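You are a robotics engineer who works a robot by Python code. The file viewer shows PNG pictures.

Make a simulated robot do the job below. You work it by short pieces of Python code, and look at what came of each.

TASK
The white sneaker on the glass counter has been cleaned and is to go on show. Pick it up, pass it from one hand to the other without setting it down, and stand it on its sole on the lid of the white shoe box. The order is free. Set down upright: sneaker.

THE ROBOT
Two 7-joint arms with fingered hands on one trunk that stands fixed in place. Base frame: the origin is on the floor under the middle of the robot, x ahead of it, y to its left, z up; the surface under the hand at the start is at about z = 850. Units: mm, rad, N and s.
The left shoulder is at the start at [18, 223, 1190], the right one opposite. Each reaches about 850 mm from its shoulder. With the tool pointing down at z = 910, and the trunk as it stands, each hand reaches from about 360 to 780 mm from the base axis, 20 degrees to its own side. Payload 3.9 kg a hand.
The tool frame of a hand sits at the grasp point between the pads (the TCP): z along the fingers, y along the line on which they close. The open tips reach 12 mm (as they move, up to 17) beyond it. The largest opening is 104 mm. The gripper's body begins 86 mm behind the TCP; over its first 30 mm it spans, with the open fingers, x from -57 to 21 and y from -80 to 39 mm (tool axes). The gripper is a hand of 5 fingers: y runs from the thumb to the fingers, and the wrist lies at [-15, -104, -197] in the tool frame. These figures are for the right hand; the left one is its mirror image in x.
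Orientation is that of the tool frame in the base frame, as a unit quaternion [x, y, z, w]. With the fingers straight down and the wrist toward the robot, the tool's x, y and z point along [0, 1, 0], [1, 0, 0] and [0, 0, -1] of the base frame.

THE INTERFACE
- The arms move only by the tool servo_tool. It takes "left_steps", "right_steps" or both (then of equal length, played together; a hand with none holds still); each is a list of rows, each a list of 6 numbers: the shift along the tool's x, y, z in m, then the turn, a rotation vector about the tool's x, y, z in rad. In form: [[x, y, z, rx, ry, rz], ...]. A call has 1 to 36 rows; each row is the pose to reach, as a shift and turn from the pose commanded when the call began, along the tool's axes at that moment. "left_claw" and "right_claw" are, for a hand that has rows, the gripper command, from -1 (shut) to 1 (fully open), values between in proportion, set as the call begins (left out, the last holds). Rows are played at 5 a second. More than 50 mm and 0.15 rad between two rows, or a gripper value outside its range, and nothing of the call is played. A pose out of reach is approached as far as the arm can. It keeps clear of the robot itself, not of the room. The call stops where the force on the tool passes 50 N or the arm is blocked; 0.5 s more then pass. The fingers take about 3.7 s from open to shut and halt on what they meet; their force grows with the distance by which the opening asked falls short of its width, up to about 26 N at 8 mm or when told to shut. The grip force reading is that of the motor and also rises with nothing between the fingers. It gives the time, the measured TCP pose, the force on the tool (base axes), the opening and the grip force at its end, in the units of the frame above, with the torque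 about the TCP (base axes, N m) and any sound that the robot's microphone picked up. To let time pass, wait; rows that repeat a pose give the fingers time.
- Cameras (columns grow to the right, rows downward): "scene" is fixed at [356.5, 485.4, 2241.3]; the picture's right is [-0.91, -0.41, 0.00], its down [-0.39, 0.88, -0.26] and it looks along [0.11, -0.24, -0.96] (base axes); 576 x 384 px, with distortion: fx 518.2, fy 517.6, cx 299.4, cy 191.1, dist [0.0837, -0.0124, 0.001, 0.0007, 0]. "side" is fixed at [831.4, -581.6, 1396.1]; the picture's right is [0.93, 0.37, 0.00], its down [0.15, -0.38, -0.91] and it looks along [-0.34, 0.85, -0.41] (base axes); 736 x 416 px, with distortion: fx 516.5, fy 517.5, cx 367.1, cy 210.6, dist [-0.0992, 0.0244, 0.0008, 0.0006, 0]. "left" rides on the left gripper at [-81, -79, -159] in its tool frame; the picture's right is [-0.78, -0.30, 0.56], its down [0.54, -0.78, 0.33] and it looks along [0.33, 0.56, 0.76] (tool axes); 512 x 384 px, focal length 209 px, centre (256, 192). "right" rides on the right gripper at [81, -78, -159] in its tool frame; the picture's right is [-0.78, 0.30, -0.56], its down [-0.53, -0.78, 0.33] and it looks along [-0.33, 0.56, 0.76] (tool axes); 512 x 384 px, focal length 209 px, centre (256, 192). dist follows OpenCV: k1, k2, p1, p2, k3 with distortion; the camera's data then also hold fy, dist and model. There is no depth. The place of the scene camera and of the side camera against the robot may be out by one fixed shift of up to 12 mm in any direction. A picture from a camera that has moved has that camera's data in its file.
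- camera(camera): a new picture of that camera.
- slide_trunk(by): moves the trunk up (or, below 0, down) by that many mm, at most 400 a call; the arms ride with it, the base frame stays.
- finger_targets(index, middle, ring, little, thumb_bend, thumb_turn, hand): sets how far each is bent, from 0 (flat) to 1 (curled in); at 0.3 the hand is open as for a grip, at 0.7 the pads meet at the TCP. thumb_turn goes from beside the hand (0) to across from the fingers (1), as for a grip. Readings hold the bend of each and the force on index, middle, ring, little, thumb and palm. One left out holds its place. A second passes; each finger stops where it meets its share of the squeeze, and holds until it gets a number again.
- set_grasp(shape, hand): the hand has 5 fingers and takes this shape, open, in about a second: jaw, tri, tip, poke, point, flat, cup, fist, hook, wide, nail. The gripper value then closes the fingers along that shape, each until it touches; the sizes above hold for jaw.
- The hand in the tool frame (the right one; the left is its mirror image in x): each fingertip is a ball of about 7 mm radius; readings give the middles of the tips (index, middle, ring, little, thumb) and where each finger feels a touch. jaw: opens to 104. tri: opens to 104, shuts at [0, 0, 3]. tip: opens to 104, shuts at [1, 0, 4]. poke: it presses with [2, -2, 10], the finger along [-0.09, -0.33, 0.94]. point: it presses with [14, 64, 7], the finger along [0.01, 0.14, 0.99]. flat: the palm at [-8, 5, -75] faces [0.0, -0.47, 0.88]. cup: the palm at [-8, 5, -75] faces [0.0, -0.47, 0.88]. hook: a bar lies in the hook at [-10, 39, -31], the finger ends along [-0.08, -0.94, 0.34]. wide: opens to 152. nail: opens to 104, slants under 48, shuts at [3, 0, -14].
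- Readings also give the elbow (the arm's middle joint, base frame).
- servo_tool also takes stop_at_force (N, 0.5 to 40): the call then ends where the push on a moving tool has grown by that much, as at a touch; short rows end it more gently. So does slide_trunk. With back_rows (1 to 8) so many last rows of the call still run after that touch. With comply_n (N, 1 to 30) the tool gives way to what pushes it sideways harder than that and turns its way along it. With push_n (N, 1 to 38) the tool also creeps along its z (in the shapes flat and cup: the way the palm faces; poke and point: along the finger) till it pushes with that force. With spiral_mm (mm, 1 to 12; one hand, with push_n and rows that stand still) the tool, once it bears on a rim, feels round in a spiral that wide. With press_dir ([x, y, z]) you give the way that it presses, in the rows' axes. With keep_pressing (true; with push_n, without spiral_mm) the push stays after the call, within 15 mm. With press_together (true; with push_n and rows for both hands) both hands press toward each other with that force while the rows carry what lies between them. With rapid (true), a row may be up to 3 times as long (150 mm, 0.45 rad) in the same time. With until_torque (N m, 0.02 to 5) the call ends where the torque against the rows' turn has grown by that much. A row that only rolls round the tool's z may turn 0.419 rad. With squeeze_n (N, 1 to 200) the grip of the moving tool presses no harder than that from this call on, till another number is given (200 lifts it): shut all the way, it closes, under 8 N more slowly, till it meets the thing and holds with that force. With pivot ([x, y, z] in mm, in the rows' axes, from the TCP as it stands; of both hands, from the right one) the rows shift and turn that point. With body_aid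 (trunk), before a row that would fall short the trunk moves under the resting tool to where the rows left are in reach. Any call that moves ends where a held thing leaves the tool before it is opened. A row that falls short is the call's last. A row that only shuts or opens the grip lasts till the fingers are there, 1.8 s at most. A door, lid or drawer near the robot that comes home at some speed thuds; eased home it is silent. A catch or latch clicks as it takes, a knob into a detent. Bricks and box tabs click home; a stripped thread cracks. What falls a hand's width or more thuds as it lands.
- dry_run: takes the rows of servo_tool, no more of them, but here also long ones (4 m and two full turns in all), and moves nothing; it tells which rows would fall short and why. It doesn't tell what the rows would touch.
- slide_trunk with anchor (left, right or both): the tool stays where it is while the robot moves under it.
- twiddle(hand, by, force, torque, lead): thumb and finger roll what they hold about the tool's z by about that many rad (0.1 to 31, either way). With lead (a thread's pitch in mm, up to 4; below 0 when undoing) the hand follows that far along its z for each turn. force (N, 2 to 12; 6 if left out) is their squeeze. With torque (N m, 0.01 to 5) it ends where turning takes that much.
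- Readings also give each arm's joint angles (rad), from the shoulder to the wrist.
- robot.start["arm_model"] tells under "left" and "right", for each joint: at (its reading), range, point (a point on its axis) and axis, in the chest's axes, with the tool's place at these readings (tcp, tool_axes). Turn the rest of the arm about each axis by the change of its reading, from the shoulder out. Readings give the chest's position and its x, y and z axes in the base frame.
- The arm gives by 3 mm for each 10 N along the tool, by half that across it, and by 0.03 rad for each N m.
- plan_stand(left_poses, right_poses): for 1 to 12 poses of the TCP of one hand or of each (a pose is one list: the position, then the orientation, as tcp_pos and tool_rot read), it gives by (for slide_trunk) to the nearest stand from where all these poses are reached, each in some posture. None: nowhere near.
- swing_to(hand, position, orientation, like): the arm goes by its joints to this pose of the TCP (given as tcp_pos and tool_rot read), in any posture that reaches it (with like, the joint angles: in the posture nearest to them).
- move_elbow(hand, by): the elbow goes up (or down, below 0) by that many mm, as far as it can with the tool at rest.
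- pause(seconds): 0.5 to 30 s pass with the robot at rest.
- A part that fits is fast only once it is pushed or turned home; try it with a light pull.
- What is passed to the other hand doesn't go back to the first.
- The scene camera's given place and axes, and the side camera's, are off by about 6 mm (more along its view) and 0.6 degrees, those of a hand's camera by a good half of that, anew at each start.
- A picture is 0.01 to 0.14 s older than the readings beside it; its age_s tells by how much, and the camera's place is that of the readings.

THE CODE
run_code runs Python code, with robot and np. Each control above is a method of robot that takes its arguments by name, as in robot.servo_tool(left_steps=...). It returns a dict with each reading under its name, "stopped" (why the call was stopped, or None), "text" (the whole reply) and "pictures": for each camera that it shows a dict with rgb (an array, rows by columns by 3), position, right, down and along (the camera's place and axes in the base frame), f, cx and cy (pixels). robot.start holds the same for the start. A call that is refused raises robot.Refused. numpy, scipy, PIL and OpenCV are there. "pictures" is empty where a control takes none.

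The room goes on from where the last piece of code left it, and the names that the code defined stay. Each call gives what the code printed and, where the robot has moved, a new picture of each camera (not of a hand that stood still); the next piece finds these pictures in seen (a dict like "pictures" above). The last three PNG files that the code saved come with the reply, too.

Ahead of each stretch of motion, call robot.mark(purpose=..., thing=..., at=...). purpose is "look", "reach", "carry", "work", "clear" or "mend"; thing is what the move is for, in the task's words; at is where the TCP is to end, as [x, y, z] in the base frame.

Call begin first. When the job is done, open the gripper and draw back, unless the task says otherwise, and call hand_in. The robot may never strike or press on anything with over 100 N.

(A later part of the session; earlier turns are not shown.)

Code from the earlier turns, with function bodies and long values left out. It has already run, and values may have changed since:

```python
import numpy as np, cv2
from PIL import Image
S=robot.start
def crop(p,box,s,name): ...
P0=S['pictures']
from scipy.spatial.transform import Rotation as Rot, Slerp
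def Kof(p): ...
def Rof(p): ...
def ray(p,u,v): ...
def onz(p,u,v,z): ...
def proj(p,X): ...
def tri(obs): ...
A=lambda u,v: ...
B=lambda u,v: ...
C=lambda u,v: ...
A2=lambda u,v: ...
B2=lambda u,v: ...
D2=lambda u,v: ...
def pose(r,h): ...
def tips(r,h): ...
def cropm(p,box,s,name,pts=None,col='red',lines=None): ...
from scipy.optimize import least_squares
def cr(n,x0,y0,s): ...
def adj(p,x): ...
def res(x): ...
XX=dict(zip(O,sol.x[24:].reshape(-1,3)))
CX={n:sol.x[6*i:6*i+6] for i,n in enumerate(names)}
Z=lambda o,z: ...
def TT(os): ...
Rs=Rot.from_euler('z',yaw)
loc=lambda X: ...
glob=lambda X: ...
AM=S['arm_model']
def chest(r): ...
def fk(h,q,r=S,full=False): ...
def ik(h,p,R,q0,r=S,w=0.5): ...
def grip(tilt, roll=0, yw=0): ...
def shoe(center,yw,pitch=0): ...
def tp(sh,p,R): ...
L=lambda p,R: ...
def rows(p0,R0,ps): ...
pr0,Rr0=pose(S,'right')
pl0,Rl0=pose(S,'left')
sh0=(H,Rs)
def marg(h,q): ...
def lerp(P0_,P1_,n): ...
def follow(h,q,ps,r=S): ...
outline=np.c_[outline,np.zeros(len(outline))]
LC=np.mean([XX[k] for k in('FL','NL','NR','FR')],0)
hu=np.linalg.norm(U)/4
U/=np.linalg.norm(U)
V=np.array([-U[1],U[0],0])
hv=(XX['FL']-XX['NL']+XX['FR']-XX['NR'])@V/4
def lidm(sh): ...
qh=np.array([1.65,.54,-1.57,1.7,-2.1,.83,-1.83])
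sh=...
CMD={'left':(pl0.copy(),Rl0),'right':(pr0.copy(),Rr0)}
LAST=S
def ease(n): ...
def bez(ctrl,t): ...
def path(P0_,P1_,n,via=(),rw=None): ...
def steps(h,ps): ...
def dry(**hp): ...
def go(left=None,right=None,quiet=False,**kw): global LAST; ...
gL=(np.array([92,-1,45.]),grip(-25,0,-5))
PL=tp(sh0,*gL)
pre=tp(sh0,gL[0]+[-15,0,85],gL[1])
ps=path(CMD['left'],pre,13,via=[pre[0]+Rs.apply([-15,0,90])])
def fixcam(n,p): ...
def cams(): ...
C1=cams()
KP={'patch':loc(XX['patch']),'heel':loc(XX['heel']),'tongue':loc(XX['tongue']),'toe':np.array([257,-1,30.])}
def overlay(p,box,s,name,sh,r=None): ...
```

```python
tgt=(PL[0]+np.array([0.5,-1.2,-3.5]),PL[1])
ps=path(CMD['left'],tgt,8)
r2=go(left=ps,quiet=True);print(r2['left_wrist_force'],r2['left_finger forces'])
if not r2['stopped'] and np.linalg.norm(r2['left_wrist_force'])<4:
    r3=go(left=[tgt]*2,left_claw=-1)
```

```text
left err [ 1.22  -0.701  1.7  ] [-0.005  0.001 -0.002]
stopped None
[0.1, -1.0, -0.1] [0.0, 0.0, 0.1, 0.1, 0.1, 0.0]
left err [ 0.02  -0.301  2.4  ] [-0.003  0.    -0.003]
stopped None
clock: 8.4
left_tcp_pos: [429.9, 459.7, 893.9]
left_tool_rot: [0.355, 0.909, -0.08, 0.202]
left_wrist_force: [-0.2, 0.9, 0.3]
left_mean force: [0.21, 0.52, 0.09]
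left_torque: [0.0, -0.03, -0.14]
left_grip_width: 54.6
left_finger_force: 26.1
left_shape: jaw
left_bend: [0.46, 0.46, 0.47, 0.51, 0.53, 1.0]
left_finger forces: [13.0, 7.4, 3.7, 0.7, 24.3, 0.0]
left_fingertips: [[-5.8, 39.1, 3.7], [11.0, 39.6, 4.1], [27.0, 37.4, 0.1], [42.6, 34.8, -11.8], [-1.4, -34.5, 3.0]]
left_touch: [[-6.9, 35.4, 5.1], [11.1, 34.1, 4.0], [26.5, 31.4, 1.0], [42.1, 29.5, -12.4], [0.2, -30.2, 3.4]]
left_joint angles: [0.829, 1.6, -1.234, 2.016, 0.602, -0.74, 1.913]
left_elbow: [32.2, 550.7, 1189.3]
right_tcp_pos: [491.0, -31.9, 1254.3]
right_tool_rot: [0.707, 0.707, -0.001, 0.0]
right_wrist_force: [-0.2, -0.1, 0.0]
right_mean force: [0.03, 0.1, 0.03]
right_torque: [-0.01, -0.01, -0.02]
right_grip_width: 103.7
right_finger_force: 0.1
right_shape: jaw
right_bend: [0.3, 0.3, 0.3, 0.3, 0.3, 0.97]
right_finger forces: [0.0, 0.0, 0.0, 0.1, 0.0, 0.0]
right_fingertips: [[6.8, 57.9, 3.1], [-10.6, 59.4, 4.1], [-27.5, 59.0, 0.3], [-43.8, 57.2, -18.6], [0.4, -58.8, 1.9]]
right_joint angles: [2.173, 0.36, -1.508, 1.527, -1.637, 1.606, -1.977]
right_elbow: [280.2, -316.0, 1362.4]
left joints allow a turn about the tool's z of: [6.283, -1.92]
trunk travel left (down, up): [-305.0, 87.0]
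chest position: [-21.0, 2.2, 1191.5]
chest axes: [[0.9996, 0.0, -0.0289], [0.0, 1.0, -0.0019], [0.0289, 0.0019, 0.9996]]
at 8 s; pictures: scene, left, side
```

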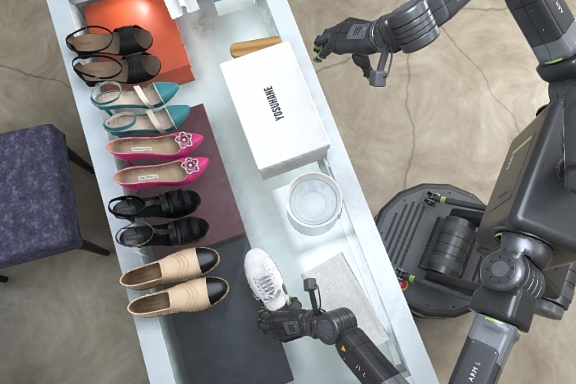

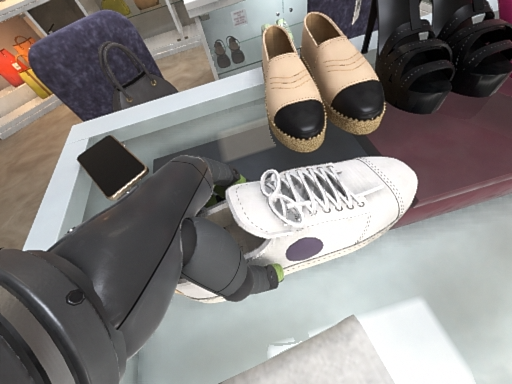

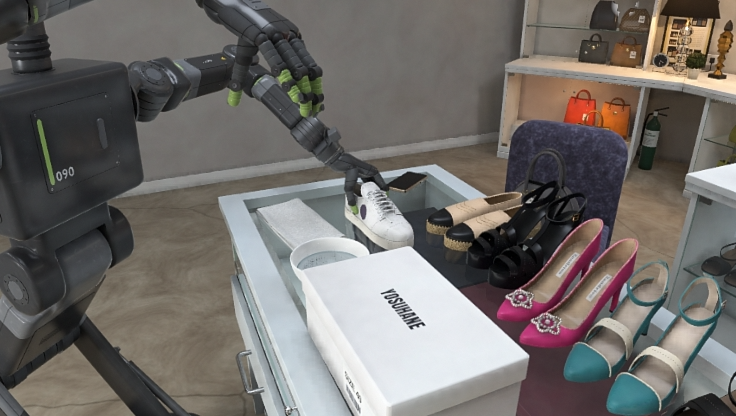

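```python
C3=cams()
up=(tgt[0]+np.array([3,-5,70]),tgt[1])
HO=shoe([550,85,1020],-75)
robot.mark(purpose='carry',thing='white sneaker',at=[float(x) for x in tp(HO,*gL)[0]])
r4=go(left=path(CMD['left'],up,7))
```

```text
left err [-0.48  -0.701  1.1  ] [-0.002  0.004 -0.001]
stopped None
clock: 10.2
left_tcp_pos: [432.4, 454.3, 962.6]
left_tool_rot: [0.354, 0.91, -0.08, 0.2]
left_wrist_force: [0.2, -0.6, -2.4]
left_torque: [0.07, 0.1, 0.03]
left_grip_width: 53.8
left_finger_force: 26.7
left_shape: jaw
left_bend: [0.46, 0.46, 0.48, 0.5, 0.55, 1.0]
left_finger forces: [12.3, 7.9, 4.2, 0.2, 25.1, 0.0]
left_fingertips: [[-4.5, 39.0, 3.8], [11.2, 38.0, 3.8], [28.0, 37.4, 0.5], [42.6, 34.8, -11.8], [-1.4, -34.5, 3.0]]
left_touch: [[-4.7, 33.7, 4.8], [10.9, 33.1, 3.9], [27.5, 32.9, 0.4], -, [0.1, -30.5, 3.2]]
left_joint angles: [0.908, 1.658, -1.1, 2.089, 0.841, -0.88, 1.738]
left_elbow: [18.1, 549.2, 1203.2]
right_tcp_pos: [490.1, -32.7, 1253.3]
right_tool_rot: [0.707, 0.707, -0.001, 0.0]
right_wrist_force: [0.2, -0.1, -0.5]
right_torque: [0.01, -0.02, -0.03]
right_grip_width: 103.7
right_finger_force: 0.0
right_shape: jaw
right_bend: [0.3, 0.3, 0.3, 0.3, 0.3, 0.97]
right_finger forces: [0.0, 0.1, 0.0, 0.0, 0.0, 0.1]
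right_fingertips: [[6.8, 57.9, 3.1], [-10.6, 59.4, 4.1], [-27.5, 59.0, 0.3], [-43.8, 57.2, -18.6], [0.4, -58.8, 1.9]]
right_joint angles: [2.173, 0.36, -1.508, 1.527, -1.637, 1.606, -1.977]
right_elbow: [280.5, -318.9, 1360.8]
left joints allow a turn about the tool's z of: [0.524, -1.92]
trunk travel left (down, up): [-305.0, 87.0]
chest position: [-20.7, 2.4, 1191.5]
chest axes: [[0.9996, -0.0001, -0.0292], [0.0, 1.0, -0.0021], [0.0292, 0.0021, 0.9996]]
at 10 s; pictures: scene, left, side
```

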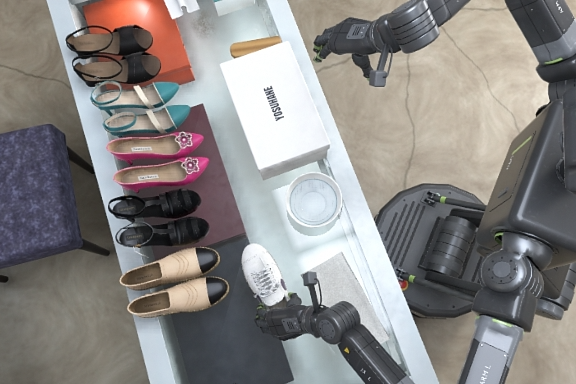

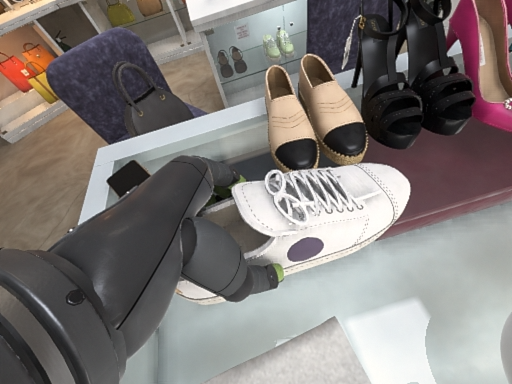

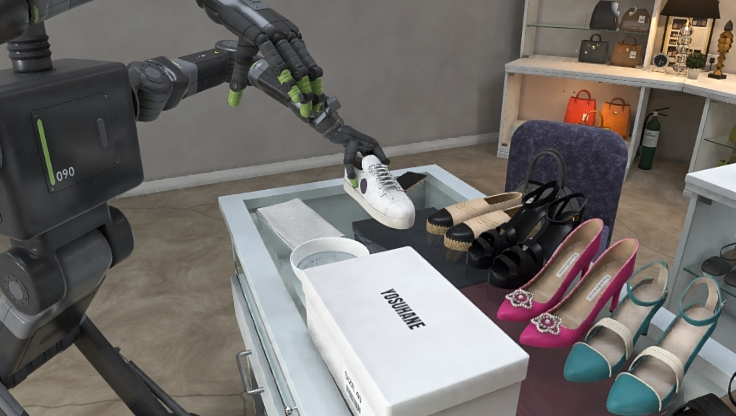

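```python
C4=cams()
def mul(A_,B_):return A_[0]+A_[1].apply(B_[0]),A_[1]*B_[1]
def inv(A_):return -A_[1].inv().apply(A_[0]),A_[1].inv()
inL=mul(inv(pose(r3,'left')),sh0)
sh4=mul(pose(r4,'left'),inL)
overlay(C3['left'],(165,130,435,320),4,'a.png',sh0,r3)
overlay(C4['left'],(165,130,435,320),4,'b.png',sh4,r4)
overlay(C4['side'],(320,125,440,245),8,'c.png',sh4,r4)
```

```text
at 10 s; pictures: a.png, b.png, c.png
```

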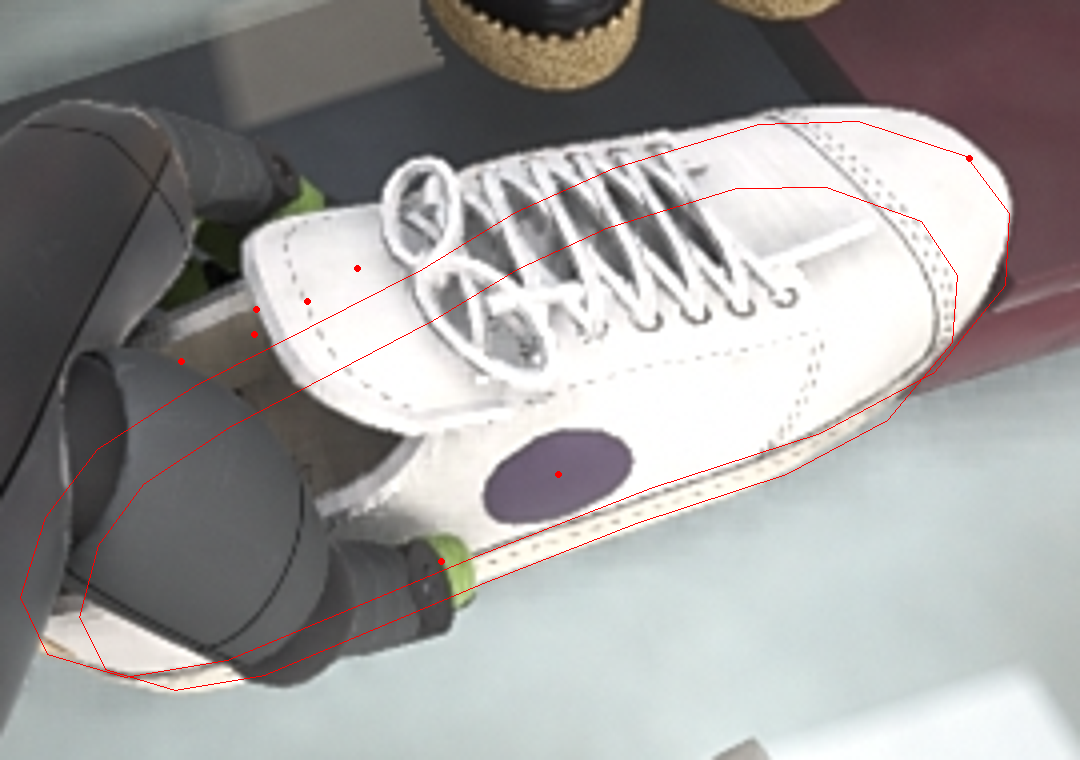

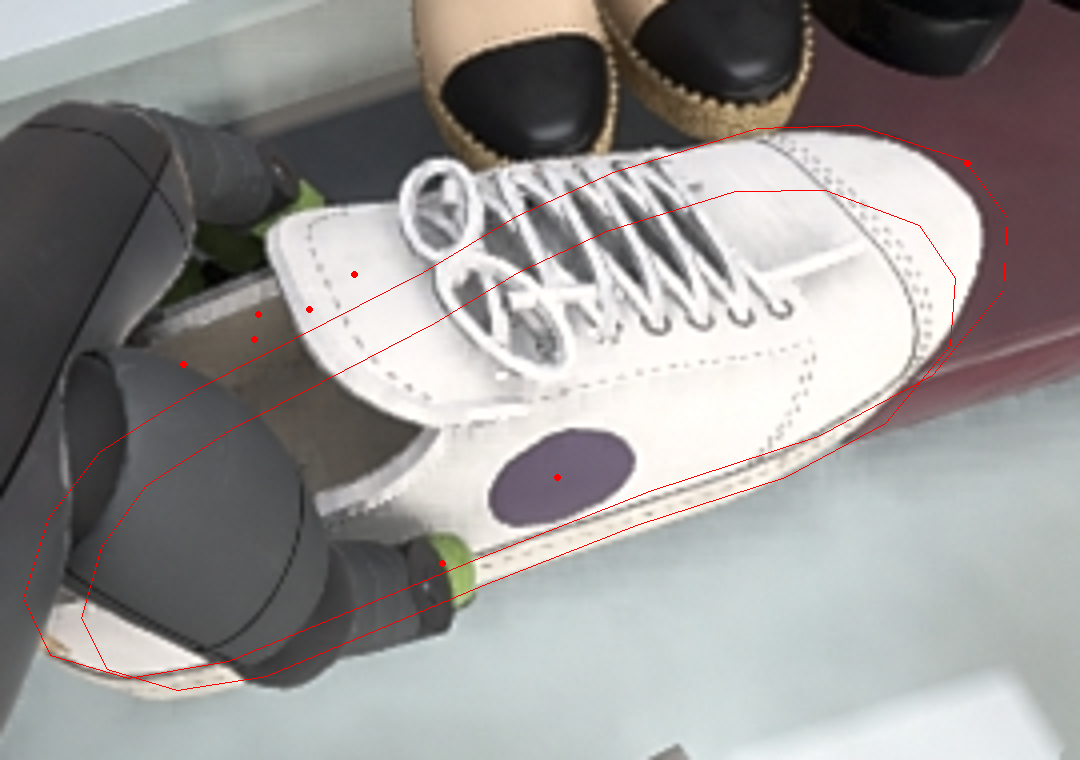

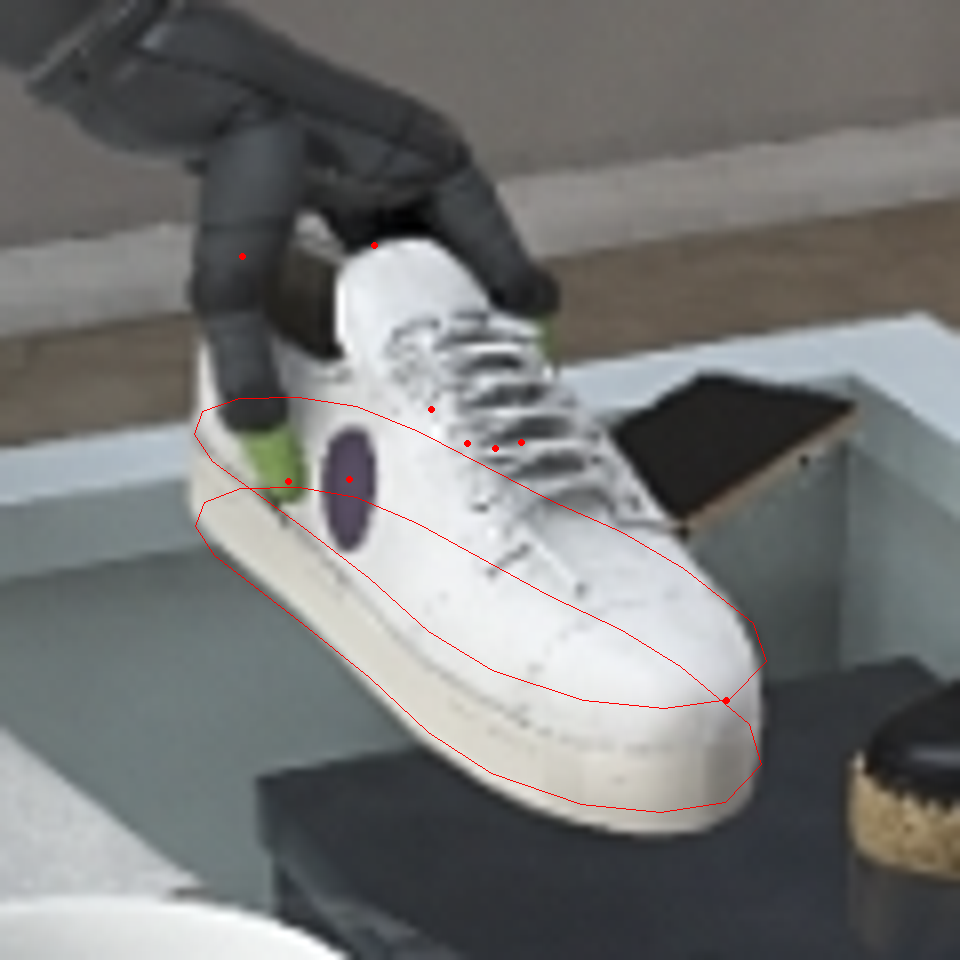

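```python
def px(x0,y0,s):return lambda u,v:(x0+u/s-.5,y0+v/s-.5)
f1=px(190,150,5);f3=px(165,130,4)
LM={'e5':((826,420),(785,297),(780,309)),'e4':((787,435),(741,306),(741,316)),'e3':((748,443),(696,313),(700,320)),'e2':((708,450),(648,321),(656,325)),
'patch':((629,577),(558,476),(562,478)),'stb':((826,537),(773,447),(763,452)),'cap':((808,232),(768,115),(760,138)),'loop':((513,348),(420,210),(440,210)),'nloop':((615,503),(535,382),(552,377)),'corner':((503,552),(402,434),(422,427))}
M3={}
for k,(p1,p3,p4) in LM.items():
    X,e=tri([(C1['left'],*f1(*p1)),(C3['left'],*f3(*p3))]);o,r=ray(C3['left'],*f3(*p3));X=o+r*((X-o)@r);M3[k]=loc(X);print(k,M3[k],e)
def fit(obs,sh,piv=np.array([100,0,40.]),sp=8,sr=.1):
    def mk(x):
        R=Rot.from_rotvec(x[3:]);return mul(sh,(piv-R.apply(piv)+x[:3],R))
    def f(x):
        s_=mk(x);return np.r_[np.concatenate([(proj(p,s_[0]+s_[1].apply(X))[0]-uv)/.6 for p,X,uv in obs]),x[:3]/sp,x[3:]/sr]
    s=least_squares(f,np.zeros(6),x_scale=[1,1,1,.01,.01,.01],loss='soft_l1');print('fit',s.x[:3],np.degrees(s.x[3:]),'rms px',np.sqrt(np.mean(s.fun[:-6]**2))*.6);return mk(s.x)
sh4f=fit([(C4['left'],M3[k],f3(*v[2])) for k,v in LM.items()],sh4)
inL=mul(inv(pose(r4,'left')),sh4f)
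print('shoe euler',sh4f[1].as_euler('ZYX',degrees=True))
print('left tips in shoe',sh4f[1].inv().apply(tips(r4,'left')-sh4f[0]))
# sphere model of the right hand (left: mirrored)
def seg(a,b,r0,r1=None,n=6):
    r1=r1 or r0;return [np.r_[np.array(a)*(1-t)+np.array(b)*t,r0*(1-t)+r1*t] for t in np.linspace(0,1,n)]
def handm(h,tp_):
    parts={}
    mcp=[(12,22,-80),(-10,25,-84),(-30,22,-86),(-47,15,-90)]
    for n,m,t in zip(['index','middle','ring','little'],mcp,tp_):
        mid=(np.array(m)+t)/2+[0,10,0];parts[n]=seg(m,mid,11,10)+seg(mid,t,10,8)
    parts['thumb']=seg((4,-40,-100),tp_[4],19,9,10)
    parts['palm']=seg((6,15,-90),(0,-55,-135),18,26)+seg((-40,10,-95),(-30,-55,-135),18,26)
    parts['wrist']=seg((-15,-65,-148),(-15,-104,-197),38,55)
    parts['cam']=[np.array([86,-86,-170,23.])]
    parts['boom']=seg((15,-80,-165),(86,-86,-170),12)
    out={k:np.array(v) for k,v in parts.items()}
    if h=='left':
        for v in out.values():v[:,0]*=-1
    return out
tipsR=np.array(S['right_fingertips']);tipsL=np.array(r4['left_fingertips'])*[-1,1,1]
def clear(PL_,PR_,tl=tipsL,tr=tipsR,top=4):
    a=handm('left',tl);b=handm('right',tr);o=[]
    for ka,va in a.items():
        A_=PL_[0]+PL_[1].apply(va[:,:3])
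        for kb,vb in b.items():
            B_=PR_[0]+PR_[1].apply(vb[:,:3]);o.append((round(float((np.linalg.norm(A_[:,None]-B_[None],axis=2)-va[:,3,None]-vb[None,:,3]).min())),ka,kb))
    return sorted(o)[:top]
gLa=inv(inL)
for sR in(135,145,155):
  for tilt,roll,yy in((22,8,-4),(28,8,-4),(28,12,0),(33,8,0)):
    g=(np.array([sR,-2,32.]),grip(tilt,roll,yy));print(sR,tilt,roll,yy,clear(gLa,g))
```

```text
e5 [178.621 -22.884  59.262] [0.231 0.231]
e4 [164.606 -24.555  70.386] [0.218 0.218]
e3 [155.052 -23.323  73.923] [0.286 0.286]
e2 [146.269 -21.023  74.621] [0.223 0.223]
patch [121.323 -32.817  48.704] [0.214 0.214]
stb [183.895 -35.71   -6.075] [0.54 0.54]
cap [212.124  24.335  48.639] [1.112 1.112]
loop [117.285  15.928  85.186] [0.031 0.031]
nloop [121.772 -22.55   74.902] [0.027 0.027]
corner [ 95.484 -22.131  78.425] [0.474 0.474]
fit [ 1.994  1.717 -3.931] [-0.045  3.256  0.043] rms px 0.5645067734666462
shoe euler [-37.338   3.488  -0.136]
left tips in shoe [[100.195  34.727  46.268]
 [ 86.346  35.02   38.811]
 [ 70.008  35.933  33.737]
 [ 51.159  35.032  37.622]
 [ 90.4   -38.18   45.212]]
135 22 8 -4 [(4, 'cam', 'cam'), (15, 'boom', 'cam'), (15, 'cam', 'boom'), (22, 'index', 'index')]
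135 28 8 -4 [(19, 'cam', 'cam'), (22, 'index', 'index'), (30, 'boom', 'cam'), (30, 'cam', 'boom')]
135 28 12 0 [(18, 'index', 'index'), (30, 'middle', 'index'), (33, 'index', 'middle'), (34, 'cam', 'cam')]
135 33 8 0 [(19, 'index', 'index'), (30, 'middle', 'index'), (34, 'index', 'middle'), (36, 'thumb', 'thumb')]
145 22 8 -4 [(11, 'cam', 'cam'), (22, 'boom', 'cam'), (22, 'cam', 'boom'), (31, 'index', 'index')]
145 28 8 -4 [(27, 'cam', 'cam'), (31, 'index', 'index'), (38, 'boom', 'cam'), (38, 'cam', 'boom')]
145 28 12 0 [(26, 'index', 'index'), (39, 'middle', 'index'), (42, 'cam', 'cam'), (42, 'index', 'middle')]
145 33 8 0 [(27, 'index', 'index'), (39, 'middle', 'index'), (43, 'index', 'middle'), (44, 'thumb', 'thumb')]
155 22 8 -4 [(19, 'cam', 'cam'), (30, 'boom', 'cam'), (30, 'cam', 'boom'), (40, 'index', 'index')]
155 28 8 -4 [(36, 'cam', 'cam'), (40, 'index', 'index'), (47, 'boom', 'cam'), (47, 'cam', 'boom')]
155 28 12 0 [(35, 'index', 'index'), (48, 'middle', 'index'), (50, 'cam', 'cam'), (51, 'index', 'middle')]
155 33 8 0 [(36, 'index', 'index'), (49, 'middle', 'index'), (51, 'index', 'middle'), (53, 'thumb', 'thumb')]
at 10 s; pictures: none, as the robot has not moved
```

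```python
HO=shoe([585,60,1030],-74)
gR=(np.array([147,-2,30.]),grip(27,8,-3))
PLh=mul(HO,gLa);PRg=mul(HO,gR);PRpre=mul(PRg,(np.array([0,0,-85.]),Rot.identity()))
n=20
pL=path(CMD['left'],PLh,n,via=[[445,435,1070],[545,220,1085]])
pR=path(CMD['right'],PRpre,n,via=[PRpre[0]+[-15,-35,55]])
print('hand clearance',min(clear(a_,b_)[0] for a_,b_ in zip(pL,pR)))
low=[]
for P in pL:
    s_=mul(P,inL);X=s_[0]+s_[1].apply(outline);d=X-LC;m=(abs(d@U)<hu+30)&(abs(d@V)<hv+30)
    low.append((round(X[:,2].min()),bool(m.any())))
print(low)
ok=dry(left=pL,right=pR)
if ok and min(z for z,m in low if m)>1000 and min(clear(a_,b_)[0][0] for a_,b_ in zip(pL,pR))>25:
    robot.mark(purpose='carry',thing='white sneaker',at=[float(x) for x in PLh[0]])
    r5=go(left=pL,right=pR,right_claw=1)
```

```text
hand clearance (71, 'cam', 'cam')
[(907, False), (913, False), (922, False), (934, False), (948, False), (962, False), (977, False), (990, False), (1001, False), (1011, True), (1018, True), (1024, True), (1027, True), (1029, True), (1030, True), (1031, True), (1031, True), (1030, True), (1030, True), (1030, True)]
left (np.float64(37.9), 0.05)
right (np.float64(12.7), 0.043)
every row is in reach
left fingertips at the last pose, as now bent (base frame): [[610.0, 95.0, 1078.0], [607.0, 109.0, 1070.0], [603.0, 125.0, 1066.0], [597.0, 143.0, 1069.0], [537.0, 85.0, 1077.0]]
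right fingertips at the last pose, as now bent (base frame): [[640.0, 20.0, 1143.0], [646.0, 7.0, 1135.0], [650.0, -10.0, 1131.0], [652.0, -32.0, 1140.0], [529.0, -11.0, 1125.0]]
left err [ 0.516 -0.45   1.377] [-0.002  0.001 -0.002]
right err [0.114 0.011 1.001] [0.001 0.    0.006]
stopped None
clock: 15.4
left_tcp_pos: [572.8, 94.5, 1078.7]
left_tool_rot: [0.619, 0.746, -0.156, 0.19]
left_wrist_force: [-0.7, 0.5, -4.3]
left_torque: [0.11, 0.06, 0.02]
left_grip_width: 52.5
left_finger_force: 26.1
left_shape: jaw
left_bend: [0.46, 0.46, 0.48, 0.51, 0.54, 1.0]
left_finger forces: [12.3, 7.8, 4.3, 0.8, 25.6, 0.1]
left_fingertips: [[-5.5, 37.3, 4.1], [9.9, 38.4, 3.7], [27.6, 36.0, -0.2], [42.6, 34.8, -11.8], [-0.4, -34.9, 2.3]]
left_touch: [[-5.4, 33.8, 5.5], [9.6, 33.7, 4.0], [26.4, 31.7, 0.3], [42.7, 28.9, -12.0], [1.2, -31.1, 2.4]]
left_joint angles: [1.342, 0.648, -1.037, 1.754, 0.962, -1.318, 1.34]
left_elbow: [284.2, 406.0, 1131.9]
right_tcp_pos: [587.8, 1.5, 1136.0]
right_tool_rot: [0.589, 0.771, 0.198, -0.141]
right_wrist_force: [-0.2, -0.4, 0.1]
right_torque: [0.0, -0.01, 0.02]
right_grip_width: 103.7
right_finger_force: 0.0
right_shape: jaw
right_bend: [0.3, 0.3, 0.3, 0.3, 0.3, 0.97]
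right_finger forces: [0.0, 0.1, 0.0, 0.0, 0.1, 0.0]
right_fingertips: [[6.8, 57.9, 3.1], [-10.6, 59.4, 4.1], [-27.5, 59.0, 0.3], [-43.8, 57.2, -18.6], [0.4, -58.8, 1.9]]
right_joint angles: [1.723, 0.524, -1.438, 1.52, -1.775, 0.911, -2.154]
right_elbow: [311.2, -370.8, 1228.1]
left joints allow a turn about the tool's z of: [2.618, -2.269]
right joints allow a turn about the tool's z of: [1.92, -0.524]
trunk travel left (down, up): [-305.0, 87.0]
chest position: [-19.6, 0.2, 1190.3]
chest axes: [[0.9995, 0.0, -0.031], [0.0, 1.0, -0.0004], [0.031, 0.0004, 0.9995]]
at 15 s; pictures: scene, right, left, side
```

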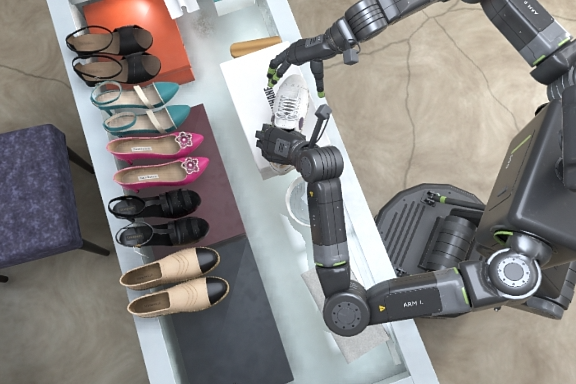

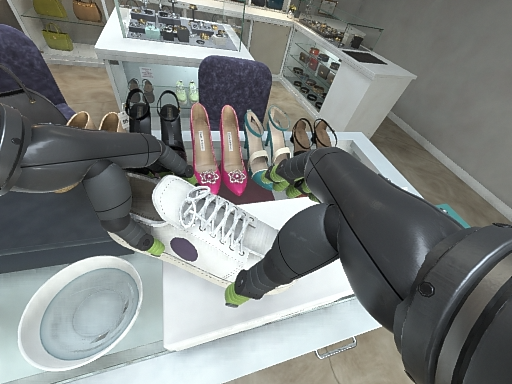

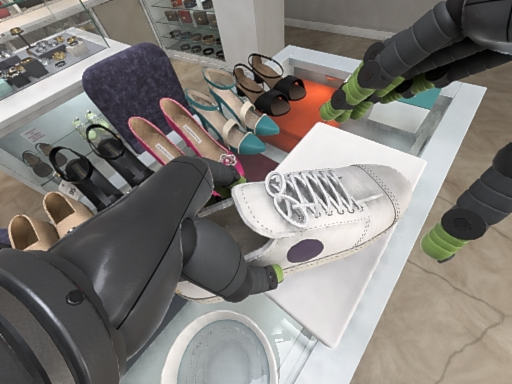

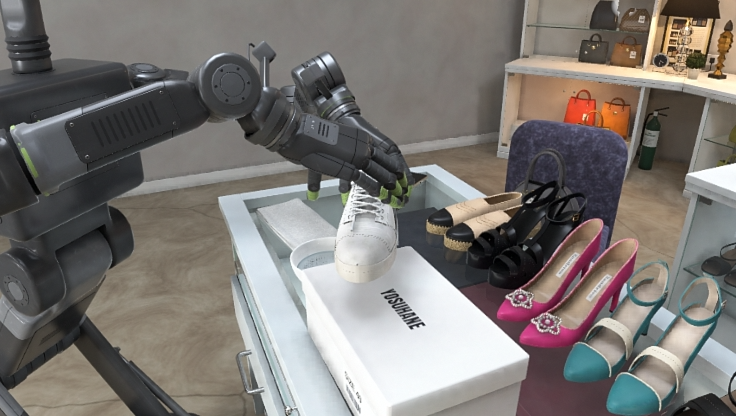

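```python
C5=cams();sh5=mul(pose(r5,'left'),inL)
overlay(C5['left'],(165,130,435,320),4,'a.png',sh5,r5)
overlay(C5['right'],(95,140,325,320),5,'b.png',sh5,r5)
overlay(C5['side'],(300,160,420,295),6,'c1.png',sh5,r5)
overlay(C5['scene'],(255,60,335,150),9,'c2.png',sh5,r5)
def hcat(fs,name):
    ims=[Image.open(f) for f in fs];W=sum(i.width for i in ims);o=Image.new('RGB',(W,max(i.height for i in ims)));x=0
    for i in ims:o.paste(i,(x,0));x+=i.width
    import os
    for f in fs:os.remove(f)
    o.save(name)
hcat(['c1.png','c2.png'],'c.png')
```

```text
at 15 s; pictures: a.png, b.png, c.png
```

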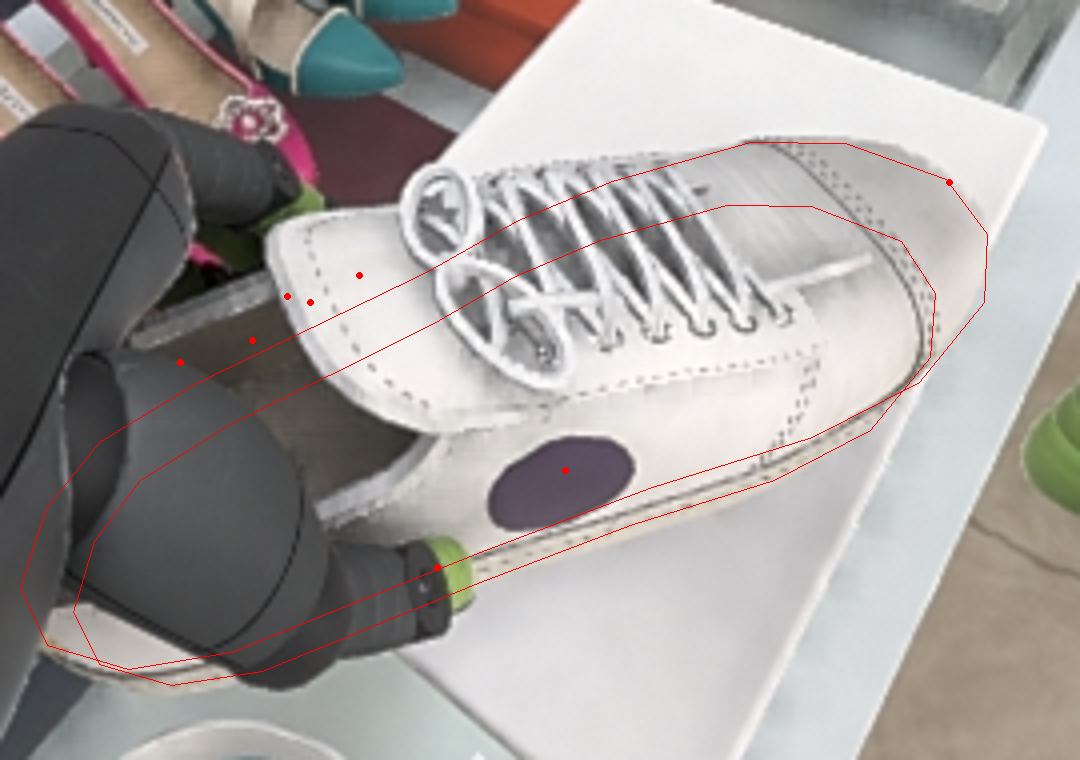

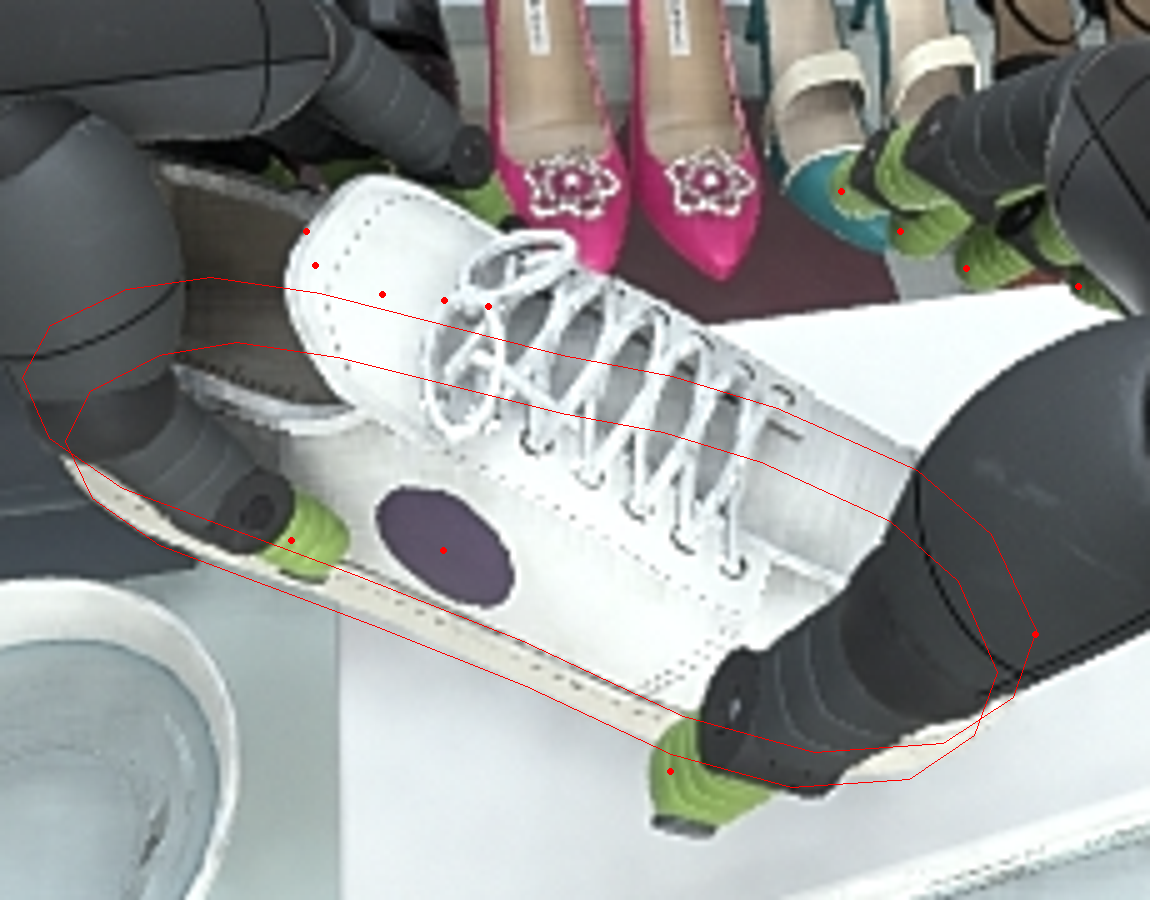

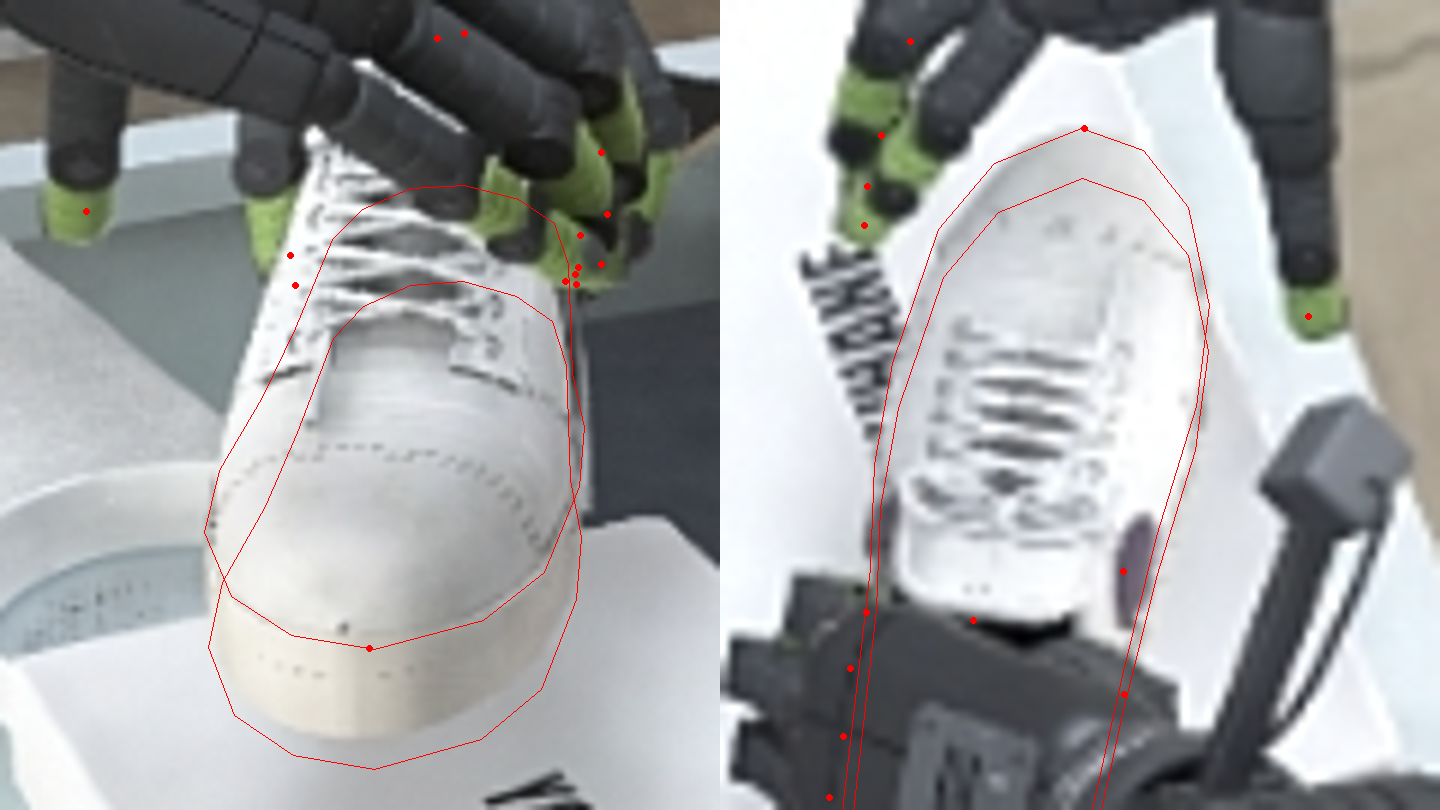

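```python
fr=px(95,140,5)
LM5={'e5':((783,316),(735,568)),'e4':((744,322),(685,540)),'e3':((702,327),(637,507)),'e2':((657,333),(588,477)),'e1':((608,340),(536,443)),'patch':((562,483),(446,546)),'stb':((766,460),(645,697)),'corner':((420,433),(357,410)),'loop':((442,212),(517,268)),'nloop':((553,385),(458,437))}
W5={}
for k,(pl_,pr_) in LM5.items():
    X,e=tri([(C5['left'],*f3(*pl_)),(C5['right'],*fr(*pr_))]);W5[k]=sh5[1].inv().apply(X-sh5[0]);print(k,W5[k],e)
# tie these landmarks to the sneaker as it stood on the glass
s0=fit([(C1['left'],W5[k],f1(*v[0])) for k,v in LM.items() if k in W5]+[(C3['left'],W5[k],f3(*v[1])) for k,v in LM.items() if k in W5],sh0)
corr=mul(inv(sh0),s0);M5={k:corr[0]+corr[1].apply(v) for k,v in W5.items()}
sh5f=mul(sh5,inv(corr));print(sh5f[1].as_euler('ZYX',degrees=True))
gR=(np.array([148,-1.5,32.]),grip(26,8,-3));PRg=mul(sh5,gR)
print(clear(pose(r5,'left'),PRg));print(gR[0]+gR[1].apply(tipsR));print(sh5f[1].inv().apply(PRg[0]+PRg[1].apply(tipsR)-sh5f[0]))
```

```text
e5 [180.905 -21.05   53.758] [2.209 2.209]
e4 [169.007 -21.187  60.388] [1.98 1.98]
e3 [157.574 -20.606  66.892] [2.144 2.144]
e2 [146.515 -20.002  72.236] [2.044 2.044]
e1 [135.06  -19.464  78.27 ] [2.171 2.171]
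patch [120.184 -32.92   49.08 ] [1.721 1.721]
stb [170.218 -42.199  25.42 ] [1.057 1.057]
corner [ 95.767 -18.71   69.439] [1.316 1.316]
loop [117.057  14.879  87.783] [1.41 1.41]
nloop [120.773 -23.922  79.926] [2.012 2.012]
fit [ 0.866  0.381 -1.008] [ 0.712 -1.09  -0.035] rms px 0.5809268209350879
[-74.076   0.978  -0.805]
[(26, 'cam', 'cam'), (33, 'index', 'index'), (37, 'boom', 'cam'), (37, 'cam', 'boom')]
[[143.539  56.122  40.251]
 [158.858  57.995  32.016]
 [175.699  57.272  28.006]
 [198.438  52.924  37.502]
 [143.773 -59.373  22.299]]
[[144.42   56.464  40.768]
 [159.894  58.428  32.85 ]
 [176.808  57.742  29.153]
 [199.36   53.26   39.024]
 [144.938 -58.799  21.39 ]]
at 15 s; pictures: none, as the robot has not moved
```

```python
PRg=(PRg[0]+np.array([0,0,-1.]),PRg[1])
robot.mark(purpose='reach',thing='white sneaker',at=[float(x) for x in PRg[0]])
via=PRg[0]+sh5[1].apply([22,1,48])
r6=go(right=path(CMD['right'],PRg,9,via=[via]))
C6=cams()
crop(C6['side'],(230,40,440,300),4,'a.png');crop(C6['scene'],(245,20,385,180),6,'b.png')
```

```text
right err [-1.834 -1.52   0.715] [ 0.002 -0.001 -0.001]
stopped None
clock: 17.7
left_tcp_pos: [572.8, 94.7, 1078.7]
left_tool_rot: [0.619, 0.746, -0.156, 0.19]
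left_wrist_force: [-0.2, 0.4, -3.4]
left_torque: [0.16, 0.05, 0.02]
left_grip_width: 52.5
left_finger_force: 25.7
left_shape: jaw
left_bend: [0.46, 0.46, 0.48, 0.51, 0.54, 1.0]
left_finger forces: [12.3, 7.6, 4.1, 1.4, 25.7, 0.0]
left_fingertips: [[-5.5, 37.3, 4.1], [11.0, 38.6, 3.9], [27.6, 36.0, -0.2], [43.0, 33.8, -11.9], [-0.4, -34.9, 2.3]]
left_touch: [[-5.5, 33.7, 4.4], [11.6, 33.7, 4.2], [27.3, 32.2, -0.1], [41.4, 29.3, -11.4], [1.7, -31.1, 3.1]]
left_joint angles: [1.342, 0.648, -1.037, 1.756, 0.962, -1.318, 1.34]
left_elbow: [284.2, 406.0, 1131.9]
right_tcp_pos: [588.6, 38.6, 1063.2]
right_tool_rot: [0.594, 0.77, 0.193, -0.133]
right_wrist_force: [-0.2, -0.2, -0.4]
right_torque: [0.03, 0.0, -0.01]
right_grip_width: 103.7
right_finger_force: 0.1
right_shape: jaw
right_bend: [0.3, 0.3, 0.3, 0.3, 0.3, 0.97]
right_finger forces: [0.1, 0.1, 0.0, 0.0, 0.0, 0.1]
right_fingertips: [[6.8, 57.9, 3.1], [-10.6, 59.4, 4.1], [-27.5, 59.0, 0.3], [-43.8, 57.2, -18.6], [0.4, -58.8, 1.9]]
right_joint angles: [1.62, 0.433, -1.51, 1.508, -1.965, 0.829, -2.019]
right_elbow: [322.2, -344.9, 1197.3]
right joints allow a turn about the tool's z of: [1.92, -0.524]
trunk travel left (down, up): [-305.0, 87.0]
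chest position: [-19.5, 0.4, 1190.4]
chest axes: [[0.9995, 0.0, -0.0311], [0.0, 1.0, -0.0005], [0.0311, 0.0005, 0.9995]]
at 18 s; pictures: scene, right, side, a.png, b.png
```

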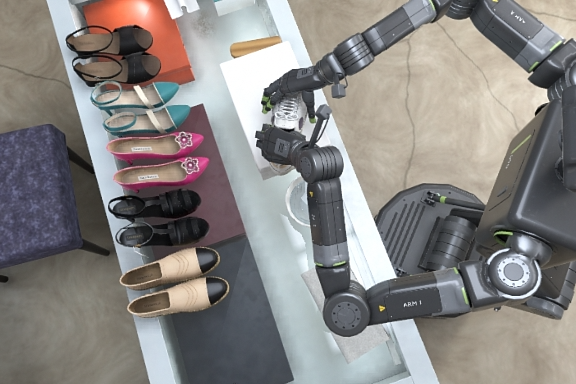

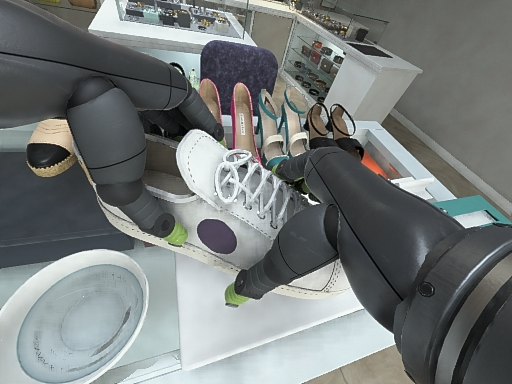

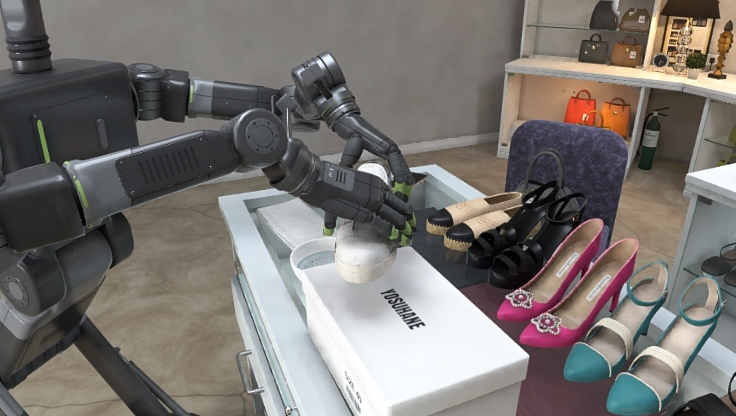

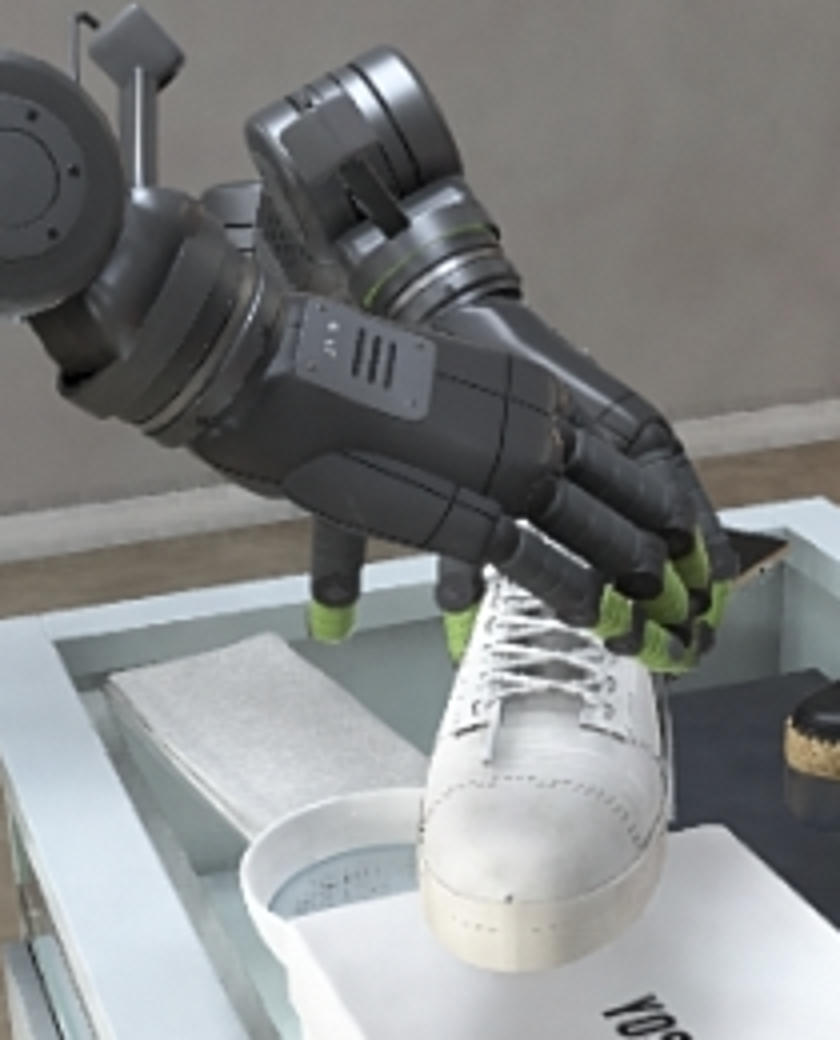

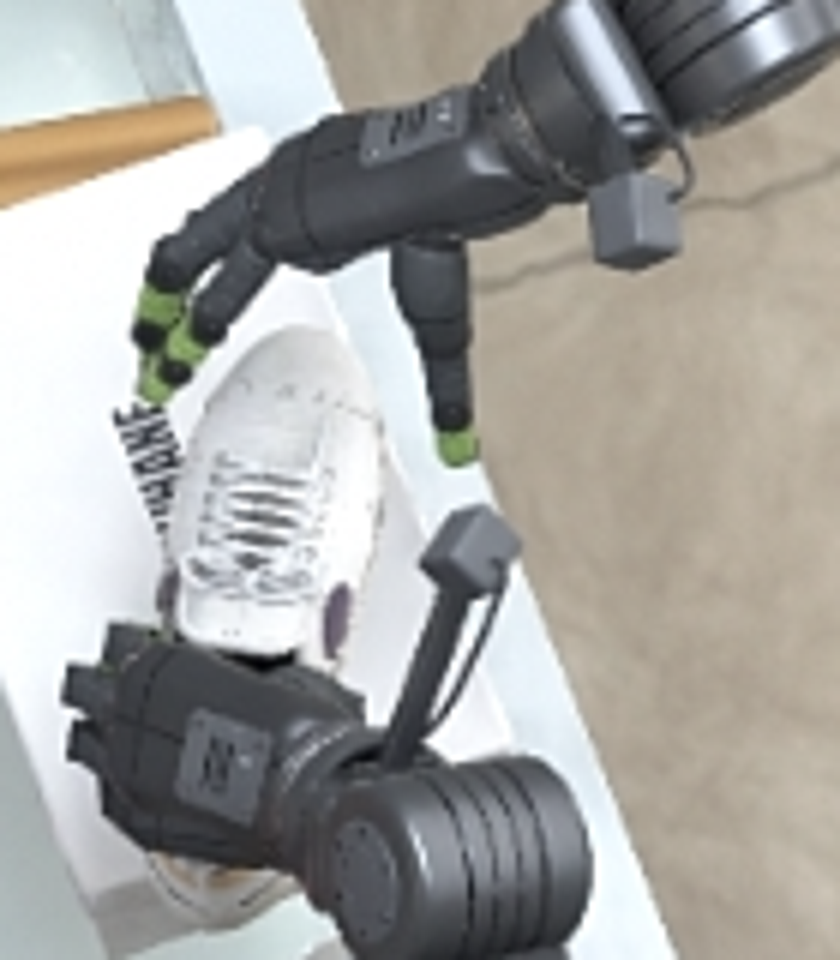

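```python
C6=cams()
r7=go(right=[CMD['right']]*2,right_claw=-1)
```

```text
right err [-1.934 -1.52   0.715] [-0.     0.002  0.006]
stopped None
clock: 19.7
left_tcp_pos: [572.9, 94.7, 1078.8]
left_tool_rot: [0.62, 0.745, -0.154, 0.191]
left_wrist_force: [0.6, 0.3, -2.9]
left_mean force: [0.29, 0.19, -3.57]
left_torque: [0.18, 0.04, -0.16]
left_grip_width: 52.4
left_finger_force: 26.2
left_shape: jaw
left_bend: [0.46, 0.46, 0.48, 0.5, 0.54, 1.0]
left_finger forces: [12.0, 7.8, 4.9, 1.3, 25.7, 0.0]
left_fingertips: [[-5.5, 37.3, 4.1], [11.0, 38.6, 3.9], [28.7, 36.7, 0.0], [42.5, 34.6, -11.3], [1.0, -34.5, 2.7]]
left_touch: [[-6.8, 34.1, 5.2], [10.8, 33.9, 4.6], [28.2, 31.8, -0.4], [42.2, 29.9, -11.5], [-0.2, -30.9, 2.6]]
left_joint angles: [1.344, 0.648, -1.037, 1.754, 0.963, -1.316, 1.335]
left_elbow: [284.2, 406.0, 1131.9]
right_tcp_pos: [588.5, 38.6, 1063.2]
right_tool_rot: [0.592, 0.772, 0.191, -0.134]
right_wrist_force: [-1.0, 0.7, 0.4]
right_mean force: [0.02, -0.03, 0.06]
right_torque: [-0.06, -0.02, 0.21]
right_grip_width: 73.8
right_finger_force: 25.2
right_shape: jaw
right_bend: [0.43, 0.41, 0.41, 0.43, 0.44, 0.98]
right_finger forces: [11.8, 6.2, 3.4, 4.3, 26.5, 0.1]
right_fingertips: [[6.0, 41.9, 3.7], [-10.4, 43.0, 4.3], [-28.1, 45.3, 0.7], [-43.2, 44.2, -12.4], [1.8, -46.4, 3.6]]
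right_touch: [[6.0, 37.7, 4.1], [-12.2, 40.3, 4.1], [-28.0, 40.0, -0.1], [-43.6, 33.1, -27.8], [0.6, -40.8, 4.2]]
right_joint angles: [1.62, 0.433, -1.508, 1.508, -1.96, 0.829, -2.028]
right_elbow: [322.2, -344.9, 1197.3]
right joints allow a turn about the tool's z of: [1.92, -0.524]
trunk travel left (down, up): [-305.0, 87.0]
chest position: [-19.5, 0.4, 1190.3]
chest axes: [[0.9995, 0.0, -0.0311], [0.0, 1.0, -0.0005], [0.0311, 0.0005, 0.9995]]
at 20 s; pictures: scene, right, side
```

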